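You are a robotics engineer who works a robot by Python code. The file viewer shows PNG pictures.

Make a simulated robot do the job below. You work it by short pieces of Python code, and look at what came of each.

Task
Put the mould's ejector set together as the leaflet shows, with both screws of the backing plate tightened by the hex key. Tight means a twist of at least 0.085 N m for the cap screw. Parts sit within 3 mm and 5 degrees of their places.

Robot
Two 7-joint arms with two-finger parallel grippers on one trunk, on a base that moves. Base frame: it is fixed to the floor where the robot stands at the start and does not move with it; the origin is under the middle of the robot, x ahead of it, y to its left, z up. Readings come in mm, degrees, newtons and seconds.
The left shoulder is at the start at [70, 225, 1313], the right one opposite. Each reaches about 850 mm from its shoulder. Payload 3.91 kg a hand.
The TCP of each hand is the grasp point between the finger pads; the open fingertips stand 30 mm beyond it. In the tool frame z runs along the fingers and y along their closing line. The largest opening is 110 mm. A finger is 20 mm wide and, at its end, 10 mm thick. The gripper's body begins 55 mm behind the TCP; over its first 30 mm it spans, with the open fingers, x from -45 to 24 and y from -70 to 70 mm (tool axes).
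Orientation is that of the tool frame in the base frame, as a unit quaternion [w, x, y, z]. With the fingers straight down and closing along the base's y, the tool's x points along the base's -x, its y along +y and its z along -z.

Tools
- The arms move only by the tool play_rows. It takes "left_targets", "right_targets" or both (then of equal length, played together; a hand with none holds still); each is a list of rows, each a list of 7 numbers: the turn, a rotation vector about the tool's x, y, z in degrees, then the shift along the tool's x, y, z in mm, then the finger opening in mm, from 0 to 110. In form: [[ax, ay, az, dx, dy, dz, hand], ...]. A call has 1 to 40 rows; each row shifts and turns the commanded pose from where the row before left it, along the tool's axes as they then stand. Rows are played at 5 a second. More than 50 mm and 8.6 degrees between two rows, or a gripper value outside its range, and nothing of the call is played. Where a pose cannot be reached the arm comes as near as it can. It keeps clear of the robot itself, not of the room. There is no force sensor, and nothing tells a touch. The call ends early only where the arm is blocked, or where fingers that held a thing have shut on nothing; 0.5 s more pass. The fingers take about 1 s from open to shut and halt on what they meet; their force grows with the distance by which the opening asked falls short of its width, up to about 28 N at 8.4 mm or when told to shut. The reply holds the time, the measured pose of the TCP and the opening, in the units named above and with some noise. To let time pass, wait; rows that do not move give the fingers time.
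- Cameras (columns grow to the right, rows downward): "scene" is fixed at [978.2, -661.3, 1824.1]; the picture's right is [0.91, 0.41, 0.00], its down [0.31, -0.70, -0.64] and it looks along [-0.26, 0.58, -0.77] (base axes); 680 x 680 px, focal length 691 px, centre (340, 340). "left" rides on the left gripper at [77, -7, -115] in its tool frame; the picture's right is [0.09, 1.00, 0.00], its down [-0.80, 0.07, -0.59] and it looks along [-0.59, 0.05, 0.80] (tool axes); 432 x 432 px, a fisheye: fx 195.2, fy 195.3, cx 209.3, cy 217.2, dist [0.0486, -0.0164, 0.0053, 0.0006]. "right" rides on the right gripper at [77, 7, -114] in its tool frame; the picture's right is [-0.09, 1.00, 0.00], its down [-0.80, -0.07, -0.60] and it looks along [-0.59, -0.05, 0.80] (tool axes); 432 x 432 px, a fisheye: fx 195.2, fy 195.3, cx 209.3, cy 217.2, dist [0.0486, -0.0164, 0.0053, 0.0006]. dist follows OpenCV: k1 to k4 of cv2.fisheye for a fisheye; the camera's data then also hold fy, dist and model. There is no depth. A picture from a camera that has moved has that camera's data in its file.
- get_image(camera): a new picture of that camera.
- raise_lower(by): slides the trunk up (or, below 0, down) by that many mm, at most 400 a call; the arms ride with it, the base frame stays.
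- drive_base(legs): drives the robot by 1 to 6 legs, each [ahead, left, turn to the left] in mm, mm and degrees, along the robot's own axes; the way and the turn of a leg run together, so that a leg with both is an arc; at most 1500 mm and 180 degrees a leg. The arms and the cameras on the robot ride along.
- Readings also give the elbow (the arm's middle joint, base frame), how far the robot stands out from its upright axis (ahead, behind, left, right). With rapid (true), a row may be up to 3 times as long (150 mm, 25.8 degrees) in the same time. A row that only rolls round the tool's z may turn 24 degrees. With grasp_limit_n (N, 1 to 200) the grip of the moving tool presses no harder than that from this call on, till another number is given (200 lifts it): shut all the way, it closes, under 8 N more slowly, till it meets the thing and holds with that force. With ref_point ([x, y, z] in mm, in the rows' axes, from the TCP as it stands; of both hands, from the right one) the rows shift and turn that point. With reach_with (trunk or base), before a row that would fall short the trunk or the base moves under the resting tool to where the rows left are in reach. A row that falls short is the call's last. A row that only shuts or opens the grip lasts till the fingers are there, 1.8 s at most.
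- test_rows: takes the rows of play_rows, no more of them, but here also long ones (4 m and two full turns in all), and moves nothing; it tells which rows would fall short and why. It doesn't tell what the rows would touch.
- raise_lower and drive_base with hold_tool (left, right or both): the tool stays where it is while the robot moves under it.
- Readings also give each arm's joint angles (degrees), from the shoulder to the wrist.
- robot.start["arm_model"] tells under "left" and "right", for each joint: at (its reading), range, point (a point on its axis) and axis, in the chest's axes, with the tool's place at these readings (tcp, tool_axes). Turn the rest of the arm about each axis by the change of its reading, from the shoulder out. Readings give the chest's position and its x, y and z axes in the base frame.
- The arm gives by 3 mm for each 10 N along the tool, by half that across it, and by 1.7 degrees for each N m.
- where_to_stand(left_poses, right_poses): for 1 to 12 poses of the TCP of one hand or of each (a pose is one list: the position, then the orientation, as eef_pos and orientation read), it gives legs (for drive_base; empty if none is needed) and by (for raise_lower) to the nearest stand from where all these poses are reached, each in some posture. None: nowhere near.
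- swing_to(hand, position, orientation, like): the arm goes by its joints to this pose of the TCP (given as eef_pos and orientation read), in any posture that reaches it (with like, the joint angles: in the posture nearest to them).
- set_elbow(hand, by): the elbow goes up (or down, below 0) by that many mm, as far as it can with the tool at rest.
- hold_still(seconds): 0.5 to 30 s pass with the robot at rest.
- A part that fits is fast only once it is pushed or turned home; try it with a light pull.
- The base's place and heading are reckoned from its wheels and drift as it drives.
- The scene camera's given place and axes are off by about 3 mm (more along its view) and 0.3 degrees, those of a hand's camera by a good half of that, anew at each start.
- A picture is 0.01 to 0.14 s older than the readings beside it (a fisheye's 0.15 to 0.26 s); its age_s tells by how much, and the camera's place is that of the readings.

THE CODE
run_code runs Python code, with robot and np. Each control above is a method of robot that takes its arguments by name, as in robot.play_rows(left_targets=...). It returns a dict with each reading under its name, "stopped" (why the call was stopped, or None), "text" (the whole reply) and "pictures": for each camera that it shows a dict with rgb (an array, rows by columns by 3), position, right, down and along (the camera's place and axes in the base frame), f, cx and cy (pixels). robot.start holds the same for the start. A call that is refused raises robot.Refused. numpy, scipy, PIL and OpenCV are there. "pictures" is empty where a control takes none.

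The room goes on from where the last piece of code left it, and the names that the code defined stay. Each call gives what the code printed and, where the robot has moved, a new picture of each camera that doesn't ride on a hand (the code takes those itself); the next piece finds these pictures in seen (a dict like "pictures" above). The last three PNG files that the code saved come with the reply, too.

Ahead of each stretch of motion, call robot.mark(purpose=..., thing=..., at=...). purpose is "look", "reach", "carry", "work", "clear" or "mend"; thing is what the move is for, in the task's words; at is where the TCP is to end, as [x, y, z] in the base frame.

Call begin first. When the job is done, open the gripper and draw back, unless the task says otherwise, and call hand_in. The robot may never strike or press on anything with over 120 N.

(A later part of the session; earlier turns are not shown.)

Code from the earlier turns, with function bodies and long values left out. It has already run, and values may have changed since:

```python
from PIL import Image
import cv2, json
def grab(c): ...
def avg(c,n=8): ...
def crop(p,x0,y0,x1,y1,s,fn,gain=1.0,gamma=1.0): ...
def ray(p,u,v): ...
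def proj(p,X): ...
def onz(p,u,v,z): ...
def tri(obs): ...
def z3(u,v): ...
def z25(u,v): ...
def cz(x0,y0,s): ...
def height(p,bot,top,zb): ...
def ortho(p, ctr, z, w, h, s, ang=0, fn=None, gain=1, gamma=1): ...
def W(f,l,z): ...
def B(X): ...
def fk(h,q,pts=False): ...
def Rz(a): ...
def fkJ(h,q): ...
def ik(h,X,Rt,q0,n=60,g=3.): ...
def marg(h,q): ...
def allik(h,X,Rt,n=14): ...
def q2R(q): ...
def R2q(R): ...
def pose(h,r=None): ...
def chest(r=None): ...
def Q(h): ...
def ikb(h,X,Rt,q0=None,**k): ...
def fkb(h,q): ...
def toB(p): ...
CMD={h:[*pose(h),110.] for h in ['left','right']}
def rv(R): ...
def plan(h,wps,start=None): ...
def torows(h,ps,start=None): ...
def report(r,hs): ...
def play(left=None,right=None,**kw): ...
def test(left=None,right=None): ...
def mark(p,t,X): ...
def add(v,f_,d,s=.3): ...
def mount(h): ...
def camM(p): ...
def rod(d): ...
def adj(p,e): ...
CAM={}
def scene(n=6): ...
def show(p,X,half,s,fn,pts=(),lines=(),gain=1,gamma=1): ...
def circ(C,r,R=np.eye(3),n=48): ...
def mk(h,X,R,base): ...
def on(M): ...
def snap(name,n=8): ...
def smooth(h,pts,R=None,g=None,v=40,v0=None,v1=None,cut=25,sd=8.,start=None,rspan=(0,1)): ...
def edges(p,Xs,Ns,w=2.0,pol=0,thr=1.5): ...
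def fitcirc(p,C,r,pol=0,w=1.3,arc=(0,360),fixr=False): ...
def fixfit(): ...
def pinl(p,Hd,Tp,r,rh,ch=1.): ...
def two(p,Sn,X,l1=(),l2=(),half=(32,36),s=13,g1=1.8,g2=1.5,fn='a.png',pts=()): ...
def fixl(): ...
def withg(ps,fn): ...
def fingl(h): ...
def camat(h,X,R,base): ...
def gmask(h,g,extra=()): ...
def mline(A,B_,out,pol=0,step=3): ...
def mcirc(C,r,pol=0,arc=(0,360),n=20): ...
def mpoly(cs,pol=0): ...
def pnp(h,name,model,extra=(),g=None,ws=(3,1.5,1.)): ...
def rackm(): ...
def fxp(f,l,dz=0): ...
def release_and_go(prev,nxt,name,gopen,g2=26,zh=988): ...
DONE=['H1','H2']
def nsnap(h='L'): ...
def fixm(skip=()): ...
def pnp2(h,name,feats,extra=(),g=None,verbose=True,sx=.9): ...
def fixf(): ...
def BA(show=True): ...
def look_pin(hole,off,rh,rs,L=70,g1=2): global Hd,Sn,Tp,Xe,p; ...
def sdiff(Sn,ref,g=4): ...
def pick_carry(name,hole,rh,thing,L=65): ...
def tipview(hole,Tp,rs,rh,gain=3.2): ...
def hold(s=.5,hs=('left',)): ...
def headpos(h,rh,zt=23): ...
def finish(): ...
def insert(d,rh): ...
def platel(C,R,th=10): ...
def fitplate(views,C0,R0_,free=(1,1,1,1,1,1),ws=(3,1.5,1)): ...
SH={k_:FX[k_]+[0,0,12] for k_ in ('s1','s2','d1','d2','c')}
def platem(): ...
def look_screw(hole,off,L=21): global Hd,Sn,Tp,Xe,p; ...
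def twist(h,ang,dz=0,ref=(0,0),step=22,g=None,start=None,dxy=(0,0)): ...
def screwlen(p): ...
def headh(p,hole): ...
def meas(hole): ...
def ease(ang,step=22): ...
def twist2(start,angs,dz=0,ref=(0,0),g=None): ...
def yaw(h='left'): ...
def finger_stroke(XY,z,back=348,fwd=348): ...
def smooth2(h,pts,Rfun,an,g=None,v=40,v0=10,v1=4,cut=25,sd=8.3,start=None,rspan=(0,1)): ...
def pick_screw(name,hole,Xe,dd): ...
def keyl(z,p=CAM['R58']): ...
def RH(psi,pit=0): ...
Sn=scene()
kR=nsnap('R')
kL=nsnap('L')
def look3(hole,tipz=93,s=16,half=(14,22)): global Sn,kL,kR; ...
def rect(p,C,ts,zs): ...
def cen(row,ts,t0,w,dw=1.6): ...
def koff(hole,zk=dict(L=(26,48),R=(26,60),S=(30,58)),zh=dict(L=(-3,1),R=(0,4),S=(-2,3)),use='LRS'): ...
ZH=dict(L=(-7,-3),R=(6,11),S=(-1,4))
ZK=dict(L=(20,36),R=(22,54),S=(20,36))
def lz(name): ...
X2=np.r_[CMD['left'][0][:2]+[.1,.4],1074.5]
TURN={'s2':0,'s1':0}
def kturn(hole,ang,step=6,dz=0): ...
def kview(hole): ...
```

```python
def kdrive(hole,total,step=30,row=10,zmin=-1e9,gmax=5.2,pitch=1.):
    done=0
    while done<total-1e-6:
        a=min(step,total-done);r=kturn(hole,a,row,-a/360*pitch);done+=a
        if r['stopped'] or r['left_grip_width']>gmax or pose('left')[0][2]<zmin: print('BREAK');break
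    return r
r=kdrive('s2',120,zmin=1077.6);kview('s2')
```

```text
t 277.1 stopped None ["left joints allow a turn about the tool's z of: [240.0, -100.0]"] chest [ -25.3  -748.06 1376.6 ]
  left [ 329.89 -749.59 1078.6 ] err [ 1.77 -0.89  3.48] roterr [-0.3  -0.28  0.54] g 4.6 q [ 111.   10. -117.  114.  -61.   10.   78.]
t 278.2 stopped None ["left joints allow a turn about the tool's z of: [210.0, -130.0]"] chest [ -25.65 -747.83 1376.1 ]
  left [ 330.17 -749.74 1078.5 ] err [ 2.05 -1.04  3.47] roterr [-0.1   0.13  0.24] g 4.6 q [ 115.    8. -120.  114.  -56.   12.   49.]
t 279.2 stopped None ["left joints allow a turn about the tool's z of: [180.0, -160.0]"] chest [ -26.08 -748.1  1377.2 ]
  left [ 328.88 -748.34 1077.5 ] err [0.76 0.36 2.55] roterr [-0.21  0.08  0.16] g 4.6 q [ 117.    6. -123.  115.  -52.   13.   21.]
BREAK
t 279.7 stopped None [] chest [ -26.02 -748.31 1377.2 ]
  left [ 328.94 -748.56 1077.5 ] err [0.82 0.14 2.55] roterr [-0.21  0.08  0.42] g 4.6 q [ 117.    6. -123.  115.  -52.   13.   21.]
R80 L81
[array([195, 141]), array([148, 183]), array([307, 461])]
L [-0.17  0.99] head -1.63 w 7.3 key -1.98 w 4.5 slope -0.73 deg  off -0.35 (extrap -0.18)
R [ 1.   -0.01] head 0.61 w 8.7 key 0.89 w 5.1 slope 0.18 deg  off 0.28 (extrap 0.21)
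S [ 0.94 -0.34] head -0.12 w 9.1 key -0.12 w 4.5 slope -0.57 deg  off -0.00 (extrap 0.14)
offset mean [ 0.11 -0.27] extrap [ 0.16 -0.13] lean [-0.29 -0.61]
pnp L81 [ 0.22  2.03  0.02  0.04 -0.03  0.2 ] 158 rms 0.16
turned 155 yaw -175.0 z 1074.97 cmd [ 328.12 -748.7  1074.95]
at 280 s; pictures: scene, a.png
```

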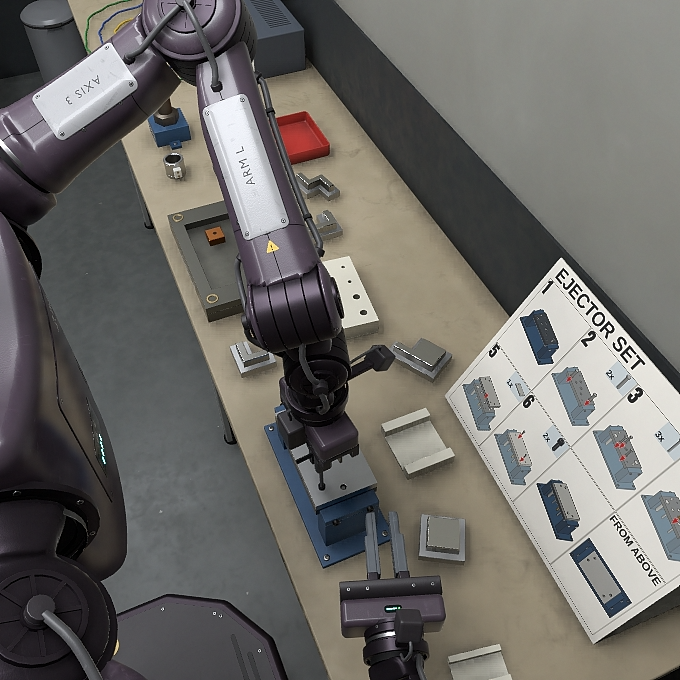

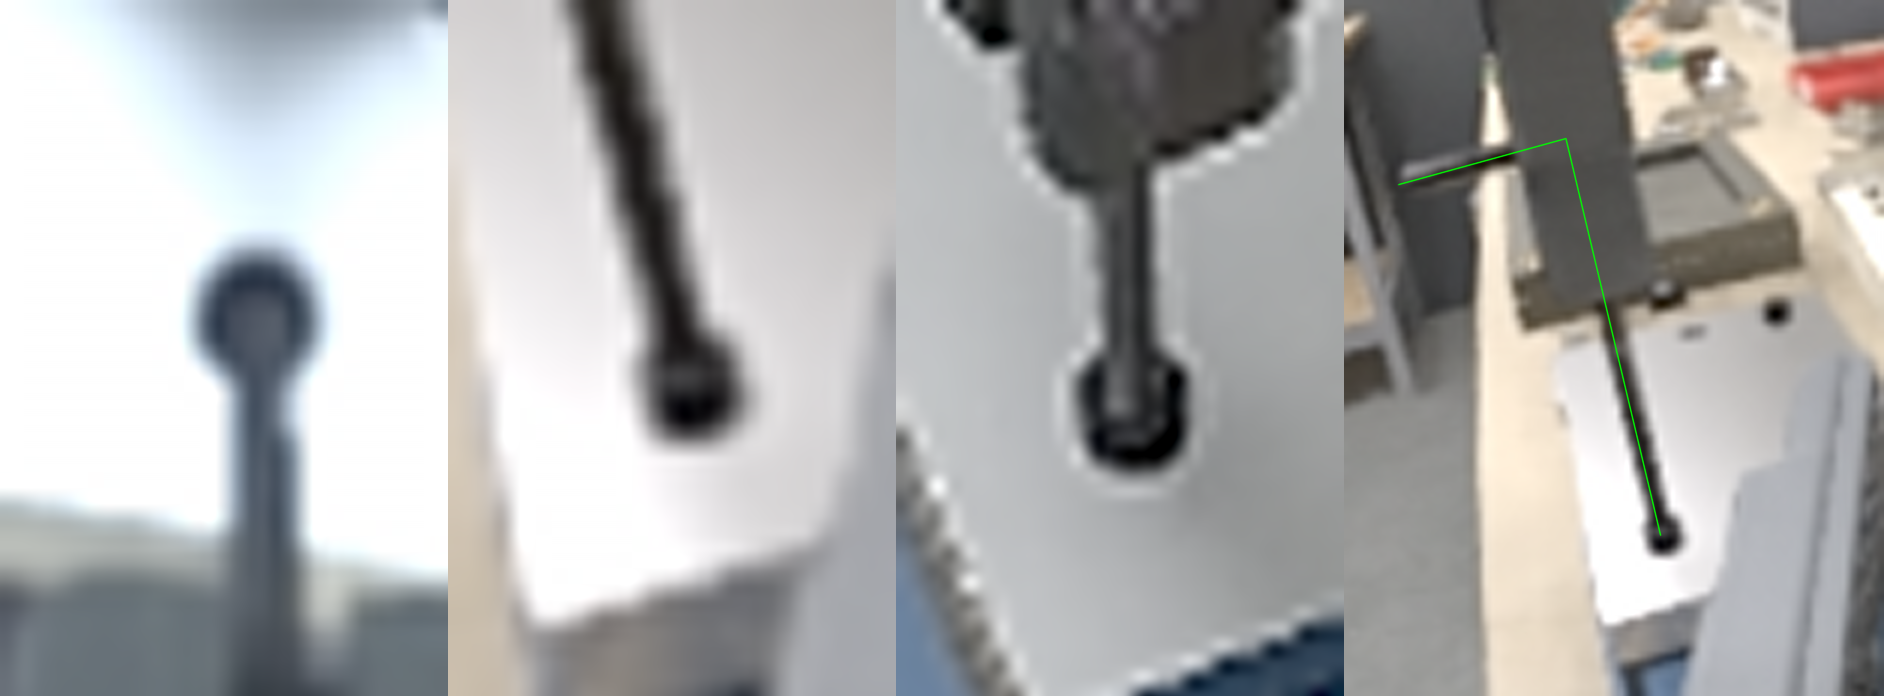

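```python
def rstrip(names,hole,fn='a.png'):
    ts=np.arange(-42,42.01,.125);zs=np.arange(118,-4,-.125);ims=[]
    for nm in names:
        im,n=rect(CAM[nm],SH[hole].copy(),ts,zs)
        v_=np.repeat((255*(np.clip(im*1.4,0,255)/255)**.7).astype(np.uint8)[...,None],3,-1).copy()
        for z in (10,70,75,100,105):cv2.line(v_,(0,int((118-z)*8)),(700,int((118-z)*8)),(0,255,0),1)
        ims.append(v_)
    Image.fromarray(np.hstack(ims)).save(fn)
rstrip(['R70','R74','R80'],'s2')
```

```text
at 280 s; pictures: none, as the robot has not moved
```

```python
import os
rstrip(['R70','R74','R80'],'s2','d.png');print(os.path.abspath('d.png'))
```

```text
/workdir/runs/start0/d.png
at 280 s; pictures: none, as the robot has not moved
```

View /workdir/runs/start0/d.png

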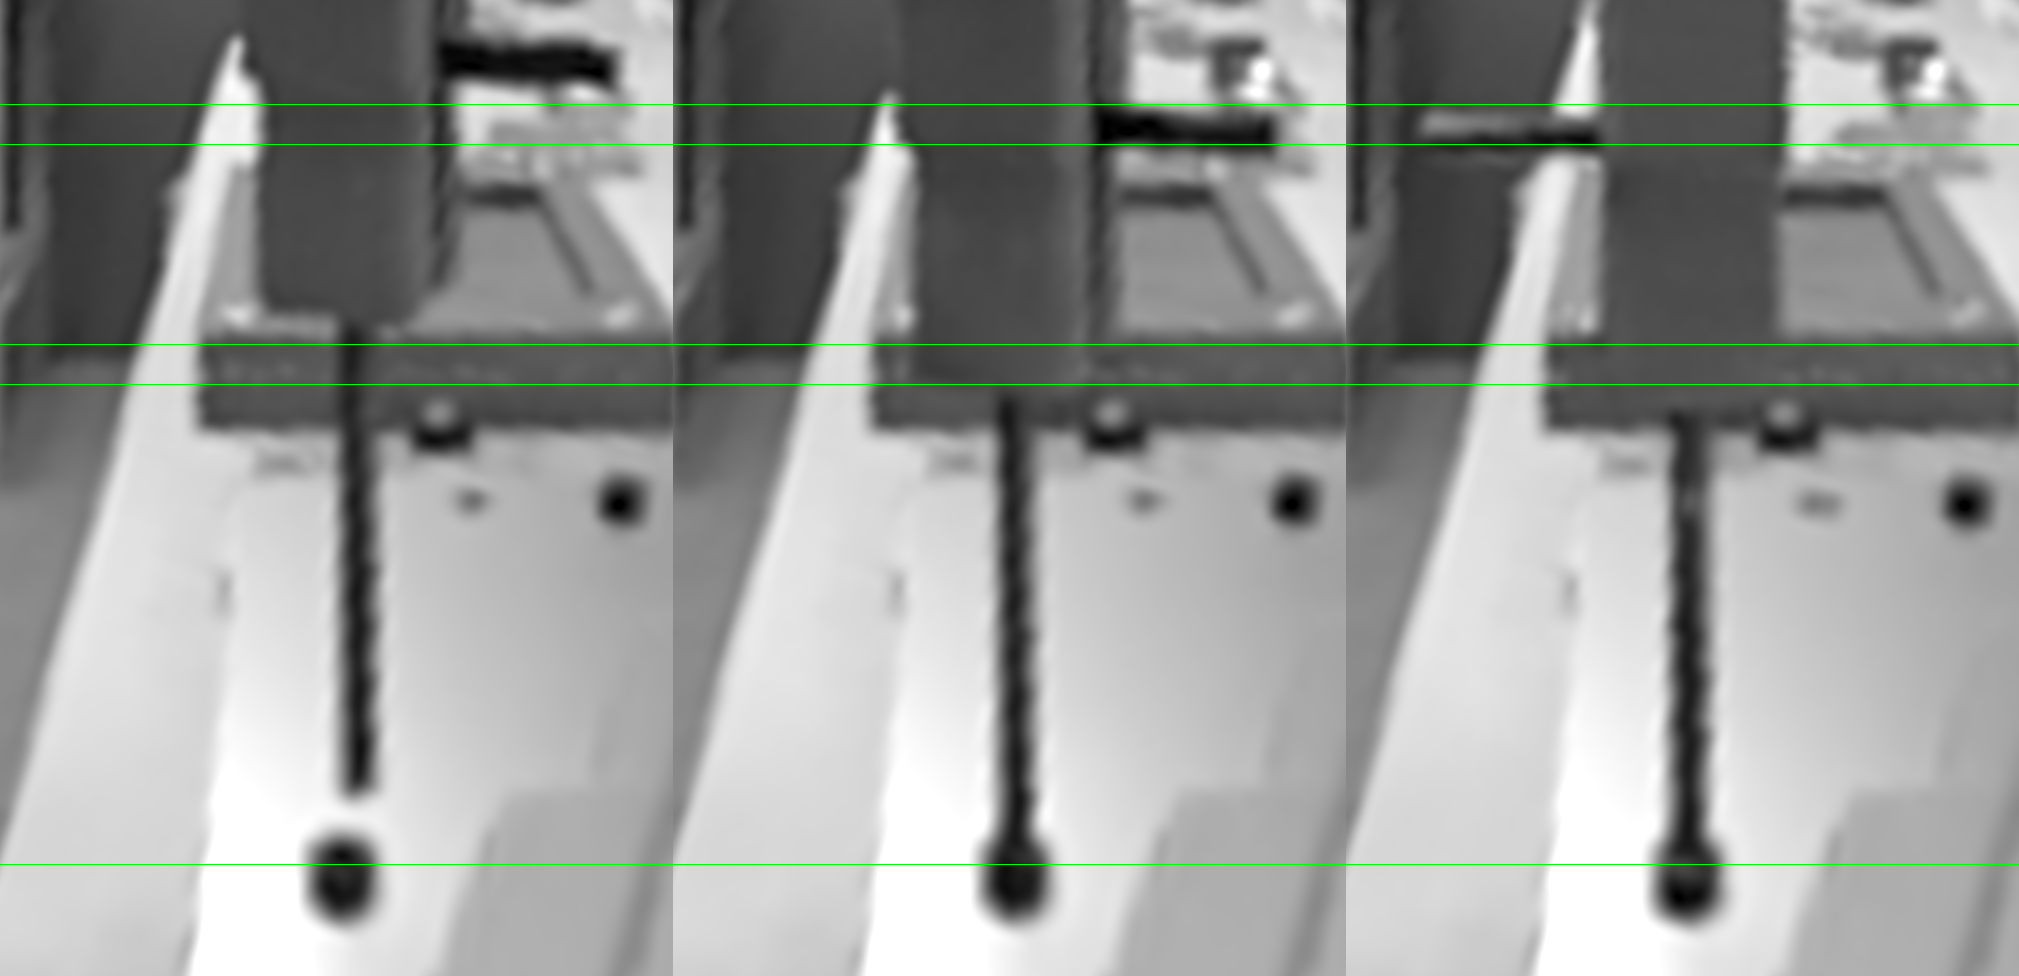

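```python
mark('work','cap screw',CMD['left'][0]-[0,0,2.4])
r=kturn('s2',20,7,-2.)
if r['left_grip_width']<5.2: r=kdrive('s2',150,step=25,row=9,gmax=5.0)
kview('s2')
```

```text
t 280.6 stopped None ["left joints allow a turn about the tool's z of: [160.0, -180.0]"] chest [ -26.24 -748.52 1376.8 ]
  left [ 329.63 -748.87 1075.2 ] err [ 1.51 -0.17  2.25] roterr [0.08 0.35 0.33] g 4.6 q [ 120.    4. -125.  115.  -49.   15.    2.]
t 281.6 stopped None ["left joints allow a turn about the tool's z of: [130.0, -200.0]"] chest [ -26.23 -749.86 1375.9 ]
  left [ 329.28 -748.78 1075.  ] err [ 1.16 -0.08  2.12] roterr [0.16 0.   0.5 ] g 4.6 q [ 123.    2. -128.  116.  -44.   16.  -21.]
t 282.5 stopped None ["left joints allow a turn about the tool's z of: [110.0, -230.0]"] chest [ -25.33 -748.62 1377.2 ]
  left [ 329.2  -748.99 1074.9 ] err [ 1.08 -0.29  2.09] roterr [ 0.22 -0.13  0.56] g 4.6 q [ 126.   -1. -131.  116.  -39.   17.  -44.]
t 283.5 stopped None ["left joints allow a turn about the tool's z of: [80.0, -250.0]"] chest [ -25.55 -747.2  1377.3 ]
  left [ 329.92 -748.88 1075.3 ] err [ 1.8  -0.18  2.56] roterr [ 0.26 -0.02  0.14] g 4.6 q [ 129.   -3. -133.  116.  -35.   18.  -67.]
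t 284.6 stopped None ["left joints allow a turn about the tool's z of: [80.0, -280.0]"] chest [ -24.82 -748.29 1375.9 ]
  left [ 330.15 -748.39 1075.3 ] err [2.03 0.31 2.63] roterr [-0.11 -0.02  0.54] g 4.6 q [ 130.   -4. -135.  117.  -32.   18.  -91.]
t 285.6 stopped None ["left joints allow a turn about the tool's z of: [60.0, -300.0]"] chest [ -24.69 -748.58 1376.4 ]
  left [ 330.34 -748.9  1075.2 ] err [ 2.22 -0.2   2.6 ] roterr [0.35 0.09 0.27] g 4.6 q [ 131.   -5. -135.  116.  -32.   19. -115.]
t 286.6 stopped None ["left joints allow a turn about the tool's z of: [30.0, -330.0]"] chest [ -25.85 -749.38 1377.1 ]
  left [ 330.01 -748.25 1075.1 ] err [1.89 0.45 2.57] roterr [ 0.11 -0.03  0.12] g 4.6 q [ 131.   -5. -136.  117.  -31.   19. -140.]
t 287.1 stopped None [] chest [ -25.93 -749.45 1377.1 ]
  left [ 329.3  -748.36 1075.9 ] err [1.18 0.34 3.37] roterr [-0.14 -0.08  0.22] g 4.6 q [ 131.   -5. -136.  117.  -31.   19. -140.]
R82 L83
[array([197, 146]), array([148, 183]), array([307, 461])]
L [ 0.36 -0.93] head 0.55 w 9.7 key 0.03 w 4.9 slope -0.35 deg  off -0.52 (extrap -0.43)
R [ 1.   -0.01] head 0.67 w 8.7 key 0.54 w 4.8 slope -0.33 deg  off -0.14 (extrap -0.00)
S [ 0.94 -0.34] head -0.34 w 9.5 key -0.28 w 4.7 slope -1.59 deg  off 0.06 (extrap 0.45)
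offset mean [0.03 0.49] extrap [0.28 0.44] lean [-0.87  0.3 ]
pnp L83 [ 5.28  2.25 -6.97 -0.02 -0.02  0.07] 105 rms 0.16
turned 325 yaw 15.0 z 1065.57 cmd [ 328.12 -748.7  1072.53]
at 287 s; pictures: scene, a.png
```

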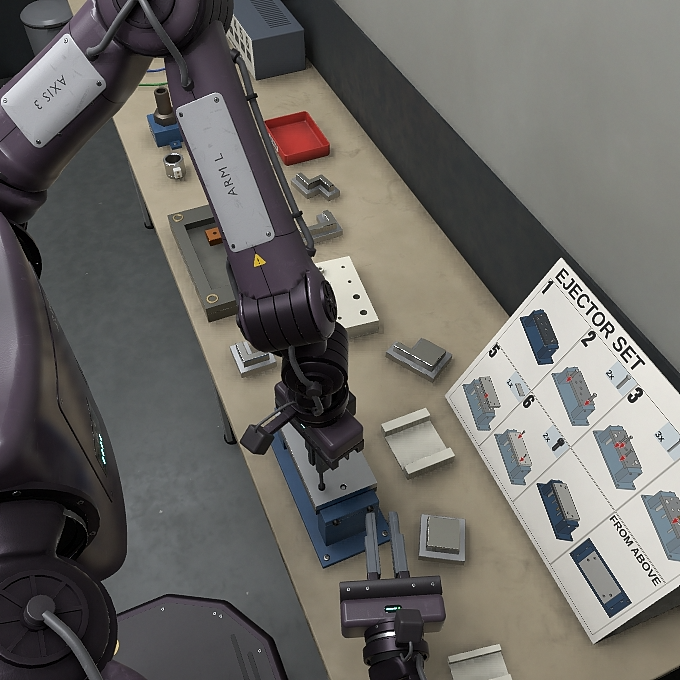

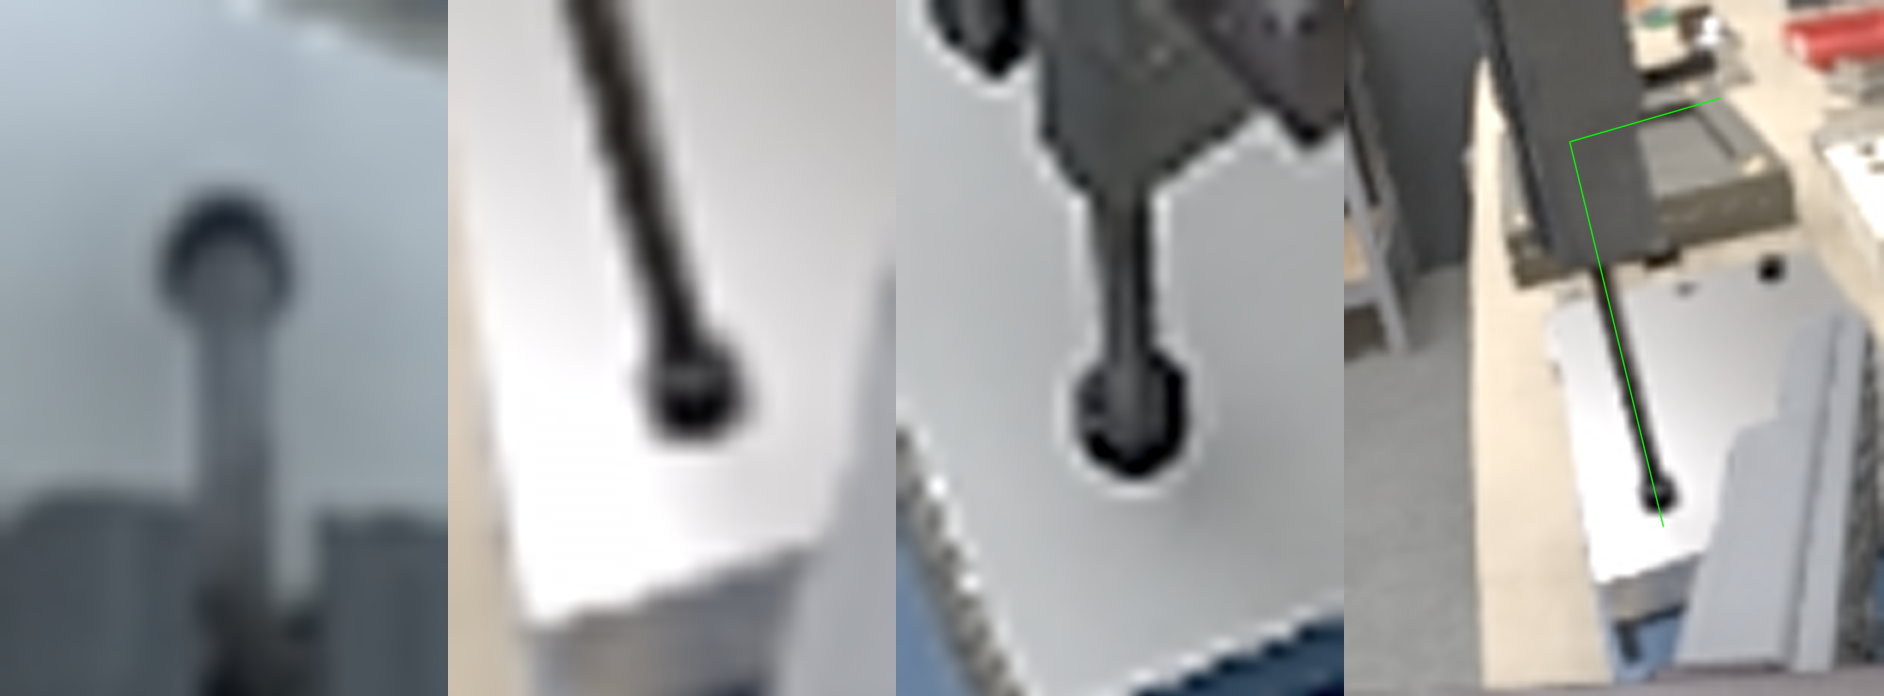

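```python
def kreset(hole,ztop,zin,back=300,slack=4,XY=None):
    X,R,g=CMD['left'];XY=X[:2] if XY is None else XY
    ps=twist2(CMD['left'],[-slack],.5)
    ps+=plan('left',[(np.r_[XY,ztop],None,None,3.5)],start=ps[-1])
    ps+=twist2(ps[-1],ease(-back,23))
    ps+=plan('left',[(np.r_[XY,zin],None,None,1.2)],start=ps[-1])
    return play(left=ps)
def kview(hole):
    hold(.5);look3(hole);x=koff(hole,ZK,ZH);z=pose('left')[0][2]-2.5;print('turned',TURN[hole],'yaw',round(yaw(),1),'z read',z.round(1),'pnp',lz(kL)[2].round(2),'cmd',CMD['left'][0])
    X,R,g=CMD['left'];K_=np.r_[SH[hole][:2],X[2]+3.5]+np.array([[0,0,93],[0,0,0],[-33.5,0,0]])@R.T
    a=show(CAM[kR],K_[:2].mean(0),(45,58),6,None,lines=[K_],gain=1.5,gamma=.7);b_=np.array(Image.open('a.png'))
    Image.fromarray(np.hstack([b_[:696],a])).save('a.png');os.remove('b.png');SS.append((hole,TURN[hole],Sn));return x
SS=[('s2',325,Sn)]
mark('work','cap screw',np.r_[CMD['left'][0][:2],1072.5])
r=kreset('s2',1080,1074.3);x=kview('s2')
```

```text
t 292.1 stopped None ["left joints allow a turn about the tool's z of: [310.0, -20.0]"] chest [ -24.69 -748.58 1377.1 ]
  left [ 329.49 -750.77 1078.8 ] err [ 1.37 -2.07  4.5 ] roterr [0.   0.   0.47] g 4.6 q [ 104.   12. -109.  112.  -70.    6.  149.]
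t 292.6 stopped None [] chest [ -24.54 -748.44 1377.1 ]
  left [ 329.41 -750.98 1078.8 ] err [ 1.29 -2.28  4.5 ] roterr [0.   0.   0.47] g 4.6 q [ 104.   12. -109.  113.  -70.    6.  149.]
R84 L85
[array([199, 144]), array([148, 183]), array([307, 461])]
L [-0.55 -0.84] head 1.31 w 9.7 key 2.27 w 4.8 slope 0.08 deg  off 0.96 (extrap 0.94)
R [ 1.   -0.01] head 0.64 w 8.7 key 0.92 w 4.8 slope -0.11 deg  off 0.29 (extrap 0.33)
S [ 0.94 -0.34] head -0.24 w 9.4 key 0.63 w 5.1 slope -0.03 deg  off 0.87 (extrap 0.88)
offset mean [ 0.34 -1.41] extrap [ 0.37 -1.4 ] lean [-0.08 -0.06]
pnp L85 [ 2.74 -0.24  3.02 -0.02 -0.08  0.28] 130 rms 0.16
turned 325 yaw -41.0 z read 1076.3 pnp 1077.32 cmd [ 328.12 -748.7  1074.3 ]
at 293 s; pictures: scene, a.png
```

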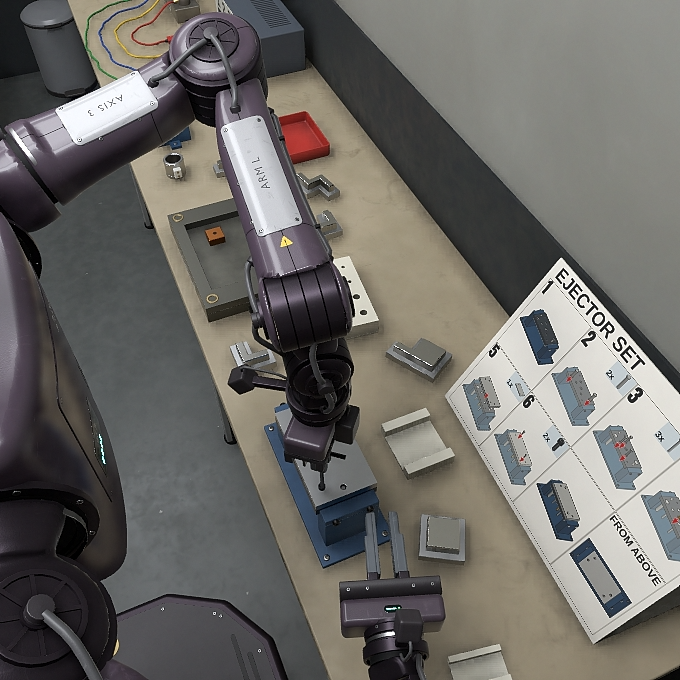

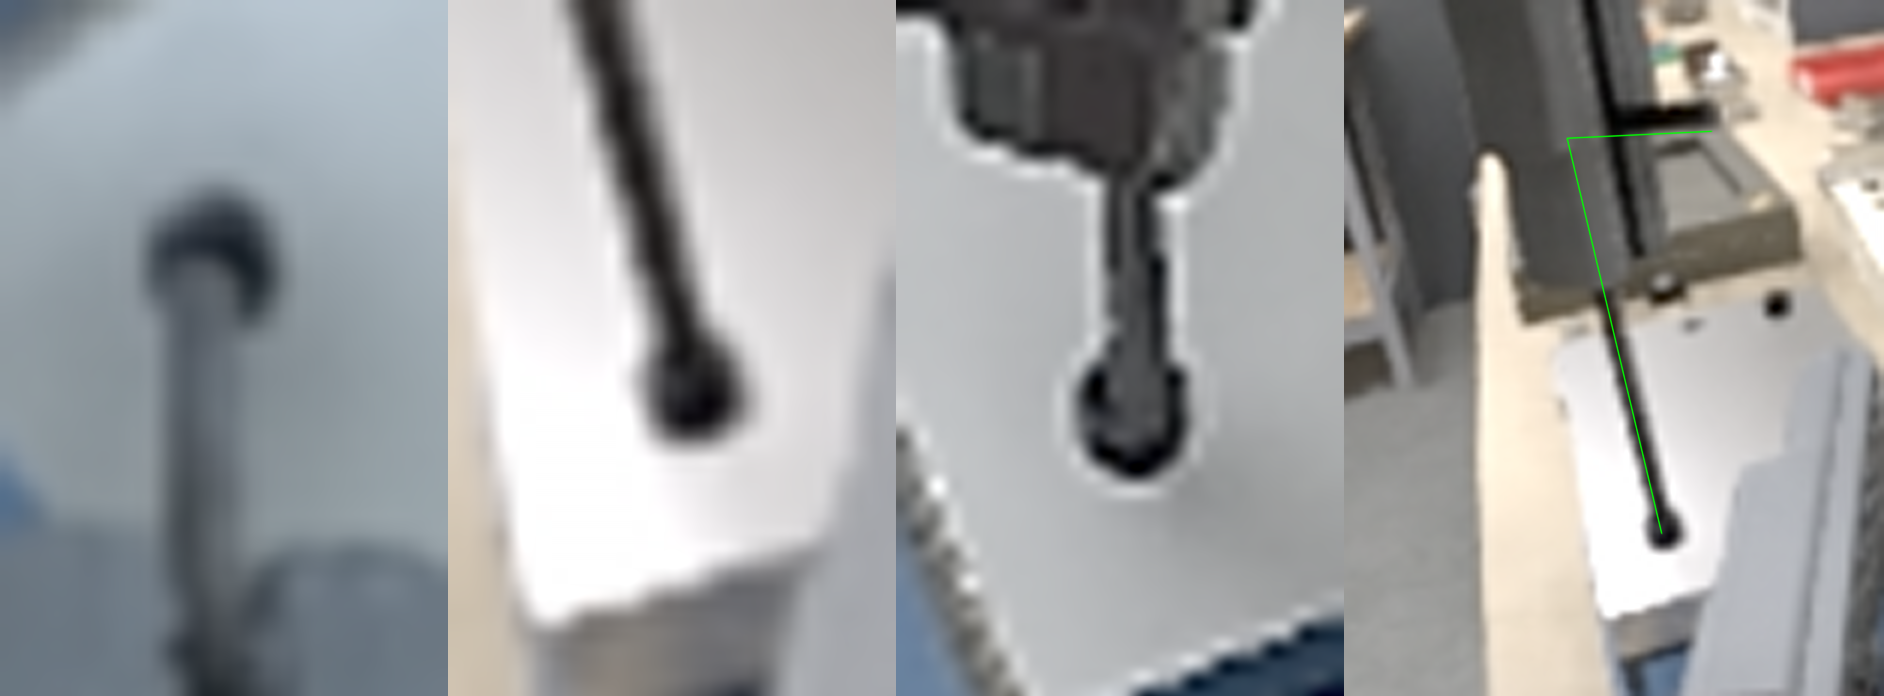

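```python
XY=CMD['left'][0][:2]-x[:,0]*.9;mark('work','cap screw',np.r_[XY,1073.5])
r=play(left=plan('left',[(np.r_[XY,1077.0],None,None,2),(np.r_[XY,1073.5],None,None,1.2)]));x=kview('s2')
```

```text
t 293.8 stopped None ["left joints allow a turn about the tool's z of: [310.0, -20.0]"] chest [ -24.78 -749.07 1376.2 ]
  left [ 328.79 -747.07 1076.8 ] err [0.97 0.37 3.3 ] roterr [0.   0.   0.24] g 4.6 q [ 103.   13. -110.  113.  -70.    5.  149.]
t 294.3 stopped None [] chest [ -24.7 -749.  1376.2]
  left [ 328.72 -746.99 1076.7 ] err [0.9  0.44 3.2 ] roterr [-0.08 -0.08  0.24] g 4.6 q [ 103.   13. -110.  113.  -70.    5.  149.]
R86 L87
[array([198, 145]), array([148, 183]), array([307, 461])]
L [-0.56 -0.83] head 1.73 w 9.6 key 1.38 w 4.8 slope 0.21 deg  off -0.34 (extrap -0.40)
R [ 1.   -0.01] head 0.51 w 8.8 key 0.27 w 4.6 slope -0.36 deg  off -0.24 (extrap -0.09)
S [ 0.94 -0.34] head -0.23 w 9.3 key -0.35 w 4.8 slope -1.19 deg  off -0.12 (extrap 0.17)
offset mean [-0.1   0.43] extrap [0.12 0.32] lean [-0.75  0.41]
pnp L87 [ 2.61  0.08  1.64  0.   -0.06  0.23] 128 rms 0.17
turned 325 yaw -41.0 z read 1074.2 pnp 1075.14 cmd [ 327.81 -747.43 1073.5 ]
at 294 s; pictures: scene, a.png
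```

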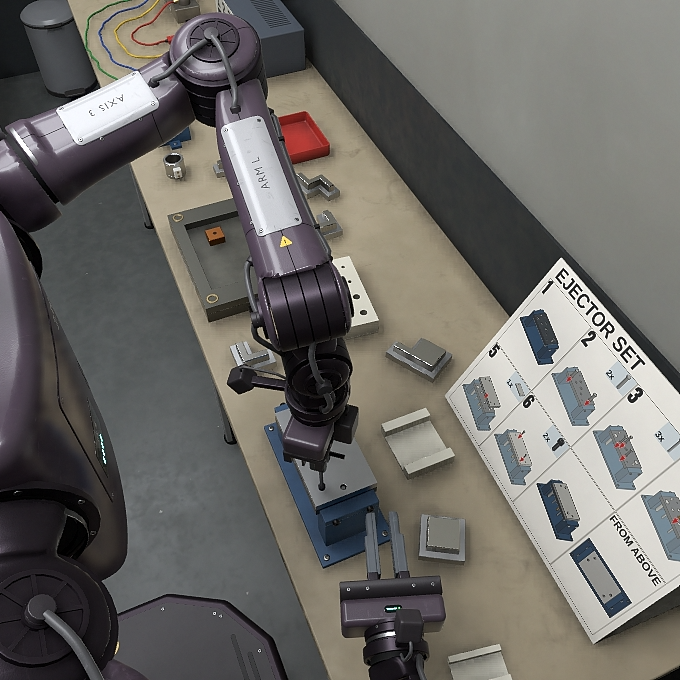

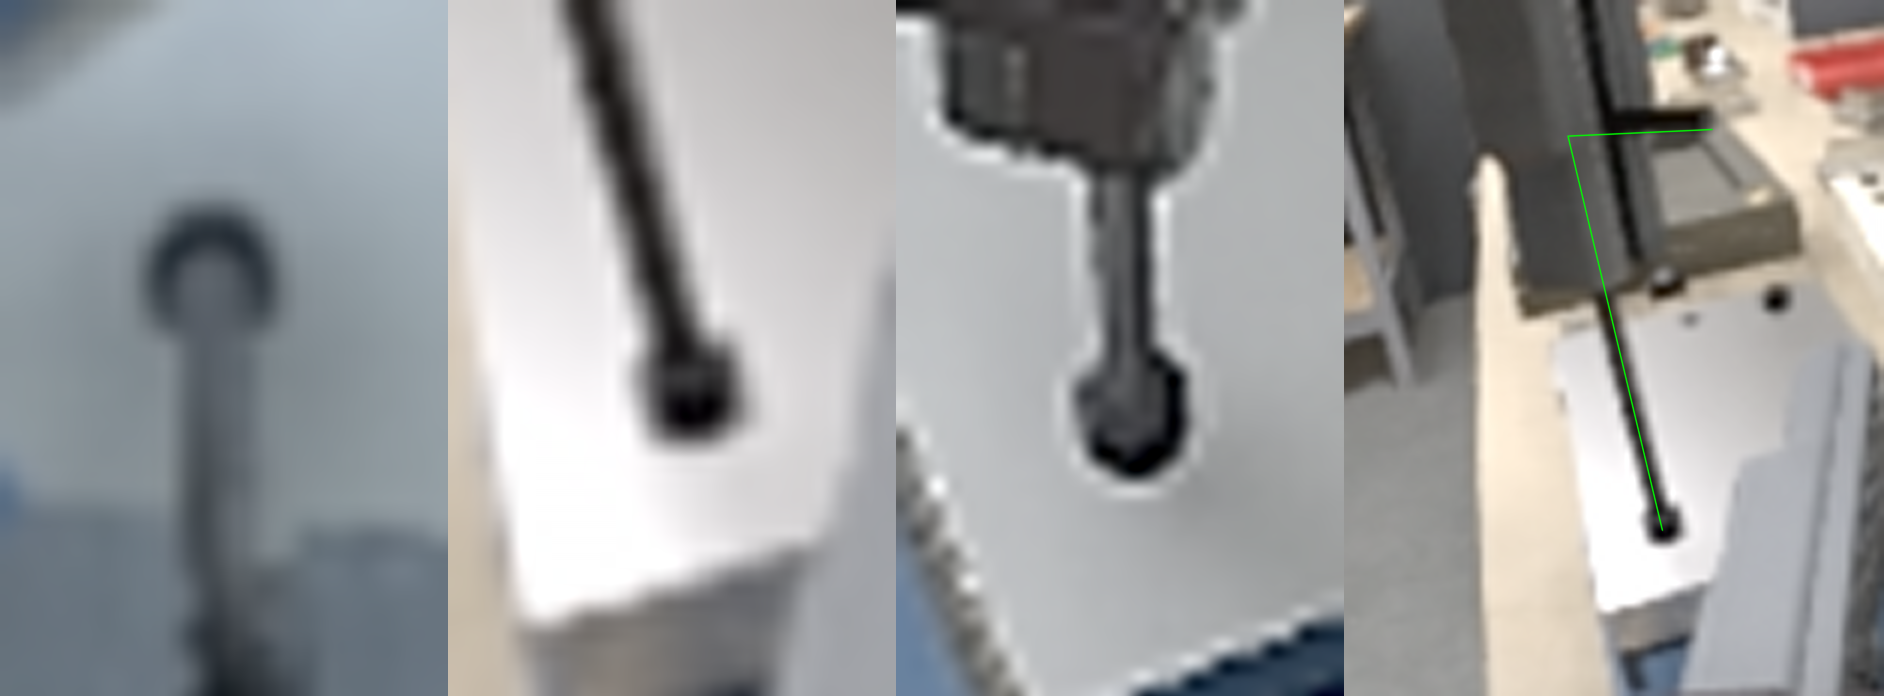

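```python
mark('work','cap screw',[328,-748,1071.8])
X,R,g=CMD['left']
r=play(left=plan('left',[([328.0,-748.0,1072.4],R@Rz(22),None,2,7.5)]));TURN['s2']+=18
if r['left_grip_width']<5.0: r=kdrive('s2',275,step=25,row=9,gmax=5.0)
x=kview('s2')
```

```text
t 295.3 stopped None ["left joints allow a turn about the tool's z of: [290.0, -50.0]"] chest [ -24.66 -749.64 1378.  ]
  left [ 329.53 -747.87 1077.4 ] err [1.53 0.13 5.  ] roterr [ 0.01 -0.41  0.53] g 4.6 q [ 106.   12. -112.  114.  -67.    6.  128.]
t 296.3 stopped None ["left joints allow a turn about the tool's z of: [260.0, -70.0]"] chest [ -24.08 -747.61 1377.4 ]
  left [ 328.78 -747.35 1075.4 ] err [0.78 0.65 3.07] roterr [-0.17 -0.19  0.2 ] g 4.6 q [ 108.   10. -114.  114.  -64.    8.  104.]
t 297.3 stopped None ["left joints allow a turn about the tool's z of: [240.0, -100.0]"] chest [ -24.63 -747.17 1377.6 ]
  left [ 328.82 -747.99 1075.4 ] err [0.82 0.01 3.14] roterr [ 0.15 -0.21  0.2 ] g 4.6 q [ 111.    9. -117.  114.  -60.    9.   80.]
t 298.2 stopped None ["left joints allow a turn about the tool's z of: [210.0, -120.0]"] chest [ -26.91 -749.27 1376.8 ]
  left [ 329.46 -749.57 1074.6 ] err [ 1.46 -1.57  2.41] roterr [-0.01 -0.11  0.3 ] g 4.6 q [ 114.    8. -120.  114.  -56.   11.   56.]
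t 299.1 stopped None ["left joints allow a turn about the tool's z of: [190.0, -150.0]"] chest [ -23.98 -750.24 1378.2 ]
  left [ 329.46 -749.57 1074.5 ] err [ 1.46 -1.57  2.38] roterr [-0.03 -0.11  0.28] g 4.6 q [ 116.    6. -122.  115.  -54.   12.   32.]
t 300.1 stopped None ["left joints allow a turn about the tool's z of: [160.0, -170.0]"] chest [ -26.4  -748.94 1376.4 ]
  left [ 329.53 -749.64 1074.4 ] err [ 1.53 -1.64  2.35] roterr [-0.1   0.05  0.58] g 4.6 q [ 120.    4. -125.  115.  -49.   14.    9.]
t 301.0 stopped None ["left joints allow a turn about the tool's z of: [140.0, -200.0]"] chest [ -25.27 -748.98 1377.8 ]
  left [ 329.26 -749.49 1074.4 ] err [ 1.26 -1.49  2.42] roterr [-0.07 -0.09  0.4 ] g 4.6 q [ 123.    2. -128.  116.  -45.   15.  -14.]
t 301.9 stopped None ["left joints allow a turn about the tool's z of: [110.0, -220.0]"] chest [ -23.72 -749.04 1377.4 ]
  left [ 329.34 -749.14 1074.4 ] err [ 1.34 -1.14  2.49] roterr [ 0.14 -0.18  0.94] g 4.5 q [ 126.   -0. -131.  116.  -40.   16.  -36.]
t 302.9 stopped None ["left joints allow a turn about the tool's z of: [80.0, -250.0]"] chest [ -23.86 -749.18 1377.4 ]
  left [ 330.4  -749.25 1076.8 ] err [ 2.4  -1.25  4.96] roterr [ 0.24 -0.52  0.79] g 7.4 q [ 128.   -3. -133.  116.  -36.   17.  -59.]
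BREAK
t 303.4 stopped None [] chest [ -23.72 -749.04 1377.4 ]
  left [ 330.47 -749.19 1076.8 ] err [ 2.47 -1.19  4.96] roterr [ 0.24 -0.52  0.9 ] g 7.4 q [ 128.   -3. -133.  116.  -36.   17.  -59.]
R88 L89
[array([194, 145]), array([148, 183]), array([307, 461])]
L [0.98 0.18] head -4.10 w 8.7 key -3.23 w 4.9 slope 1.57 deg  off 0.87 (extrap 0.49)
R [ 1.   -0.01] head 0.51 w 8.6 key 1.22 w 5.2 slope 1.16 deg  off 0.71 (extrap 0.22)
S [ 0.94 -0.34] head -0.35 w 9.6 key 0.12 w 4.4 slope 0.76 deg  off 0.47 (extrap 0.28)
offset mean [0.74 0.68] extrap [0.36 0.29] lean [1.27 1.37]
pnp L89 [ 3.8   2.21  1.63 -0.   -0.03  0.96] 87 rms 0.17
turned 543 yaw 97.0 z read 1074.3 pnp 1073.48 cmd [ 328.   -748.   1071.84]
at 303 s; pictures: scene, a.png
```

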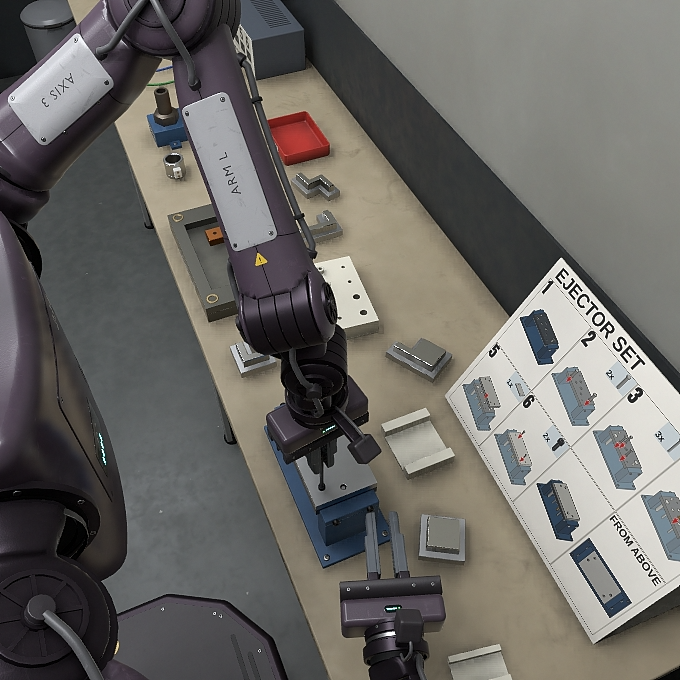

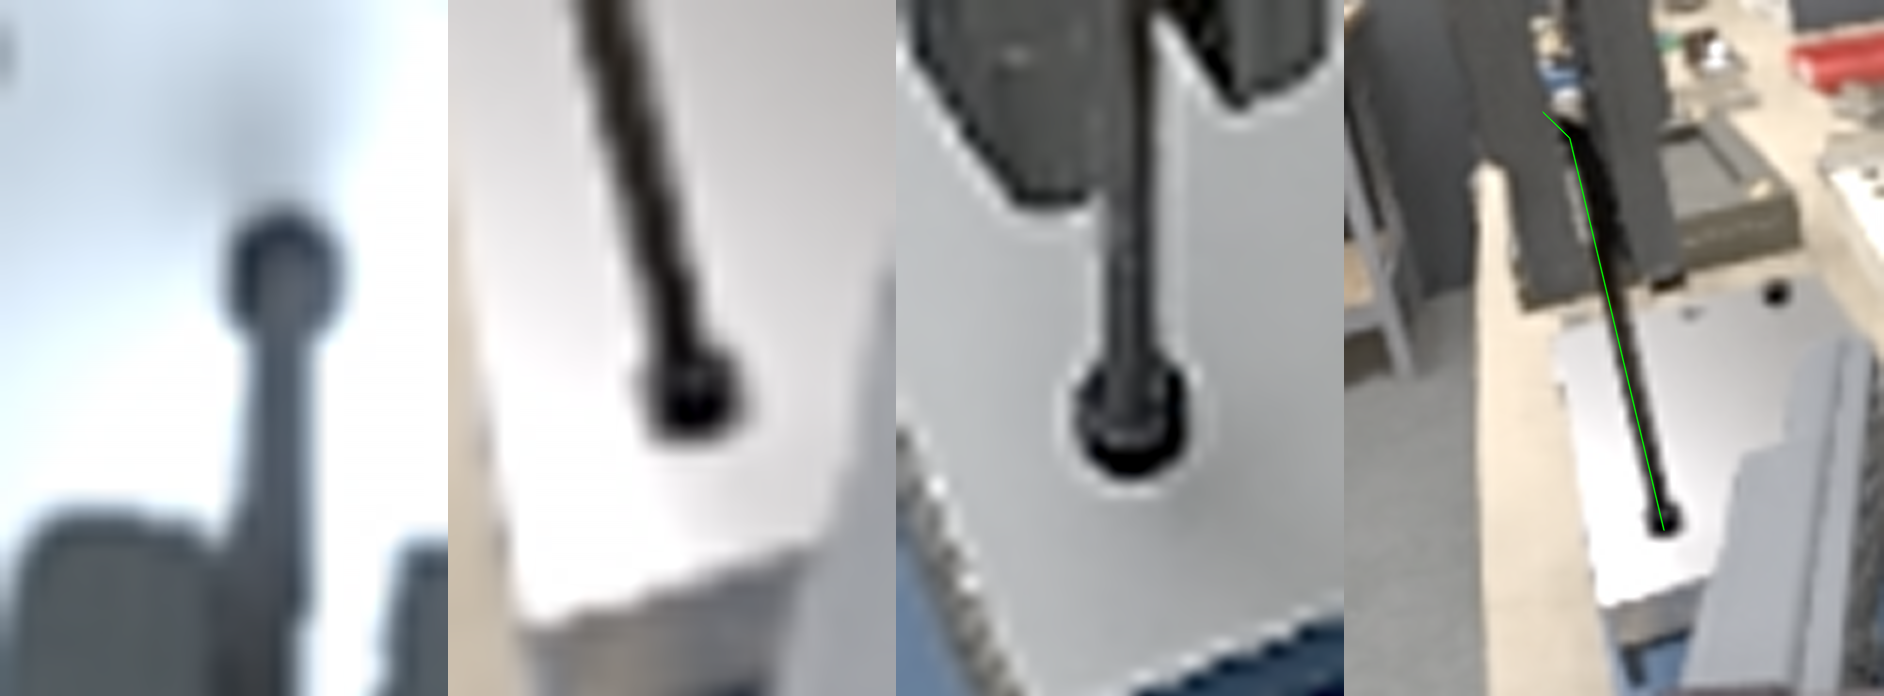

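```python
r=kturn('s2',-18,6,.3);x=kview('s2')
```

```text
t 304.5 stopped None ["left joints allow a turn about the tool's z of: [100.0, -230.0]"] chest [ -23.56 -748.63 1377.2 ]
  left [ 331.35 -748.37 1075.2 ] err [ 3.35 -0.37  3.06] roterr [-0.16 -0.38  0.68] g 4.6 q [ 126.   -1. -132.  116.  -39.   17.  -43.]
t 305.0 stopped None [] chest [ -23.64 -748.98 1377.1 ]
  left [ 331.42 -748.45 1075.2 ] err [ 3.42 -0.45  3.06] roterr [-0.22 -0.29  0.68] g 4.6 q [ 126.   -1. -132.  116.  -38.   17.  -43.]
R90 L91
[array([194, 144]), array([148, 183]), array([307, 461])]
L [0.88 0.48] head -3.77 w 8.0 key -3.57 w 4.6 slope 0.30 deg  off 0.20 (extrap 0.13)
R [ 1.   -0.01] head 0.44 w 8.7 key 0.75 w 5.1 slope 0.45 deg  off 0.31 (extrap 0.12)
S [ 0.94 -0.34] head -0.28 w 9.5 key -0.39 w 5.0 slope -0.65 deg  off -0.12 (extrap 0.04)
offset mean [0.13 0.35] extrap [0.1  0.11] lean [0.   1.04]
pnp L91 [ 3.33  2.53  0.58  0.06 -0.04  0.57] 98 rms 0.15
turned 525 yaw 115.0 z read 1072.7 pnp 1072.72 cmd [ 328.   -748.   1072.14]
at 305 s; pictures: scene, a.png
```

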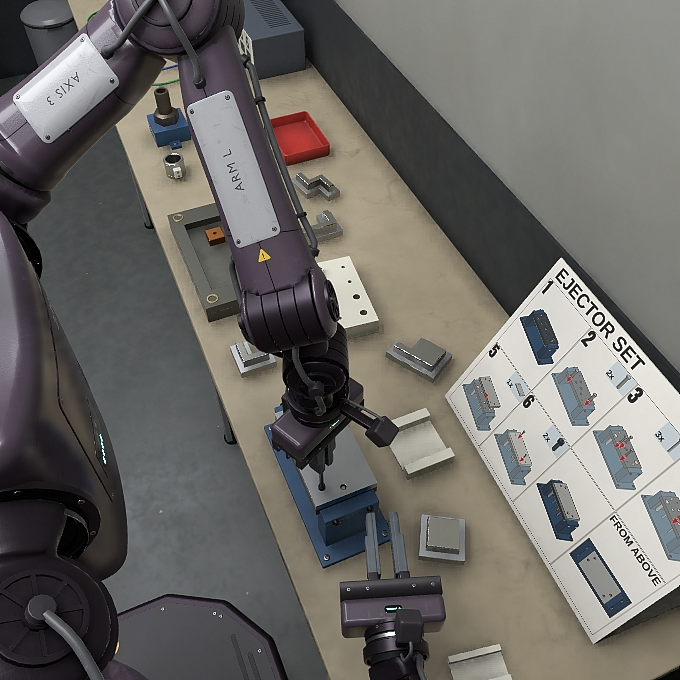

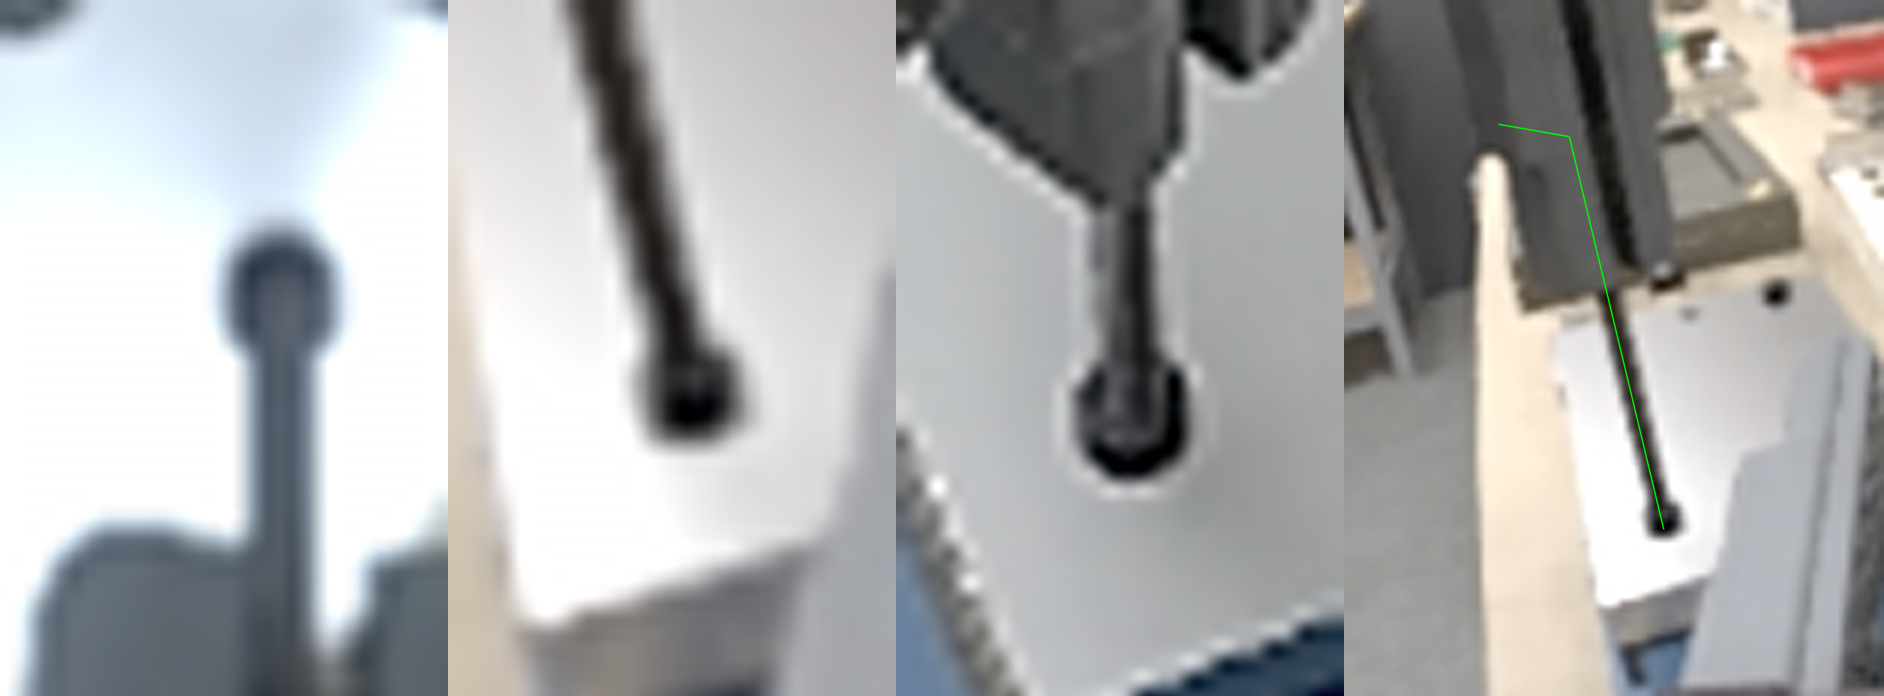

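```python
DONE.append('s2 tight')
X1=np.array([382.8,-632.0,1080.5]);mark('carry','hex key',X1)
ps=twist2(CMD['left'],[-3],.5)
ps+=plan('left',[([328,-748,1080],None,None,2.5)],start=ps[-1])
R0=ps[-1][1].copy()
ps+=smooth2('left',[[328,-748,1092],X1+[0,0,12],X1],lambda t:R0@Rz(-242*t),242,0,v=20,v0=4,v1=2,cut=10,sd=8.4,start=ps[-1],rspan=(0,.95))
print(len(ps));t_=test(left=ps);assert 'every row' in t_['text']
r=play(left=ps);hold(.5);look3('s1');x=koff('s1',ZK,ZH);print(lz(kL))
```

```text
35
every row is in reach
t 312.4 stopped None ["left joints allow a turn about the tool's z of: [350.0, 0.0]"] chest [ -24.92 -747.44 1376.7 ]
  left [ 381.66 -632.28 1083.1 ] err [-1.14 -0.28  2.6 ] roterr [-0.16  0.2   0.6 ] g 4.5 q [ 107.   33. -116.  115.  -69.    6.  171.]
t 312.9 stopped None [] chest [ -24.99 -747.36 1376.7 ]
  left [ 381.73 -632.21 1083.2 ] err [-1.07 -0.21  2.7 ] roterr [-0.16  0.2   0.6 ] g 4.5 q [ 107.   33. -116.  115.  -69.    6.  171.]
R92 L93
[array([197, 143]), array([167, 146]), array([311, 382])]
L [ 0.1  -0.99] head 0.50 w 9.4 key -0.19 w 5.1 slope 0.44 deg  off -0.69 (extrap -0.80)
R [ 0.99 -0.16] head 0.58 w 8.6 key -1.10 w 4.4 slope 1.52 deg  off -1.69 (extrap -2.32)
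S [ 0.93 -0.36] head -0.05 w 8.8 key -1.60 w 4.7 slope 0.23 deg  off -1.55 (extrap -1.61)
offset mean [-1.55  0.51] extrap [-1.92  0.52] lean [ 0.88 -0.21]
pnp L93 [ 1.29  0.59  1.31 -0.    0.    0.5 ] 156 rms 0.15
[ 384.09 -631.41 1081.81]
at 313 s; pictures: scene, a.png, b.png
```

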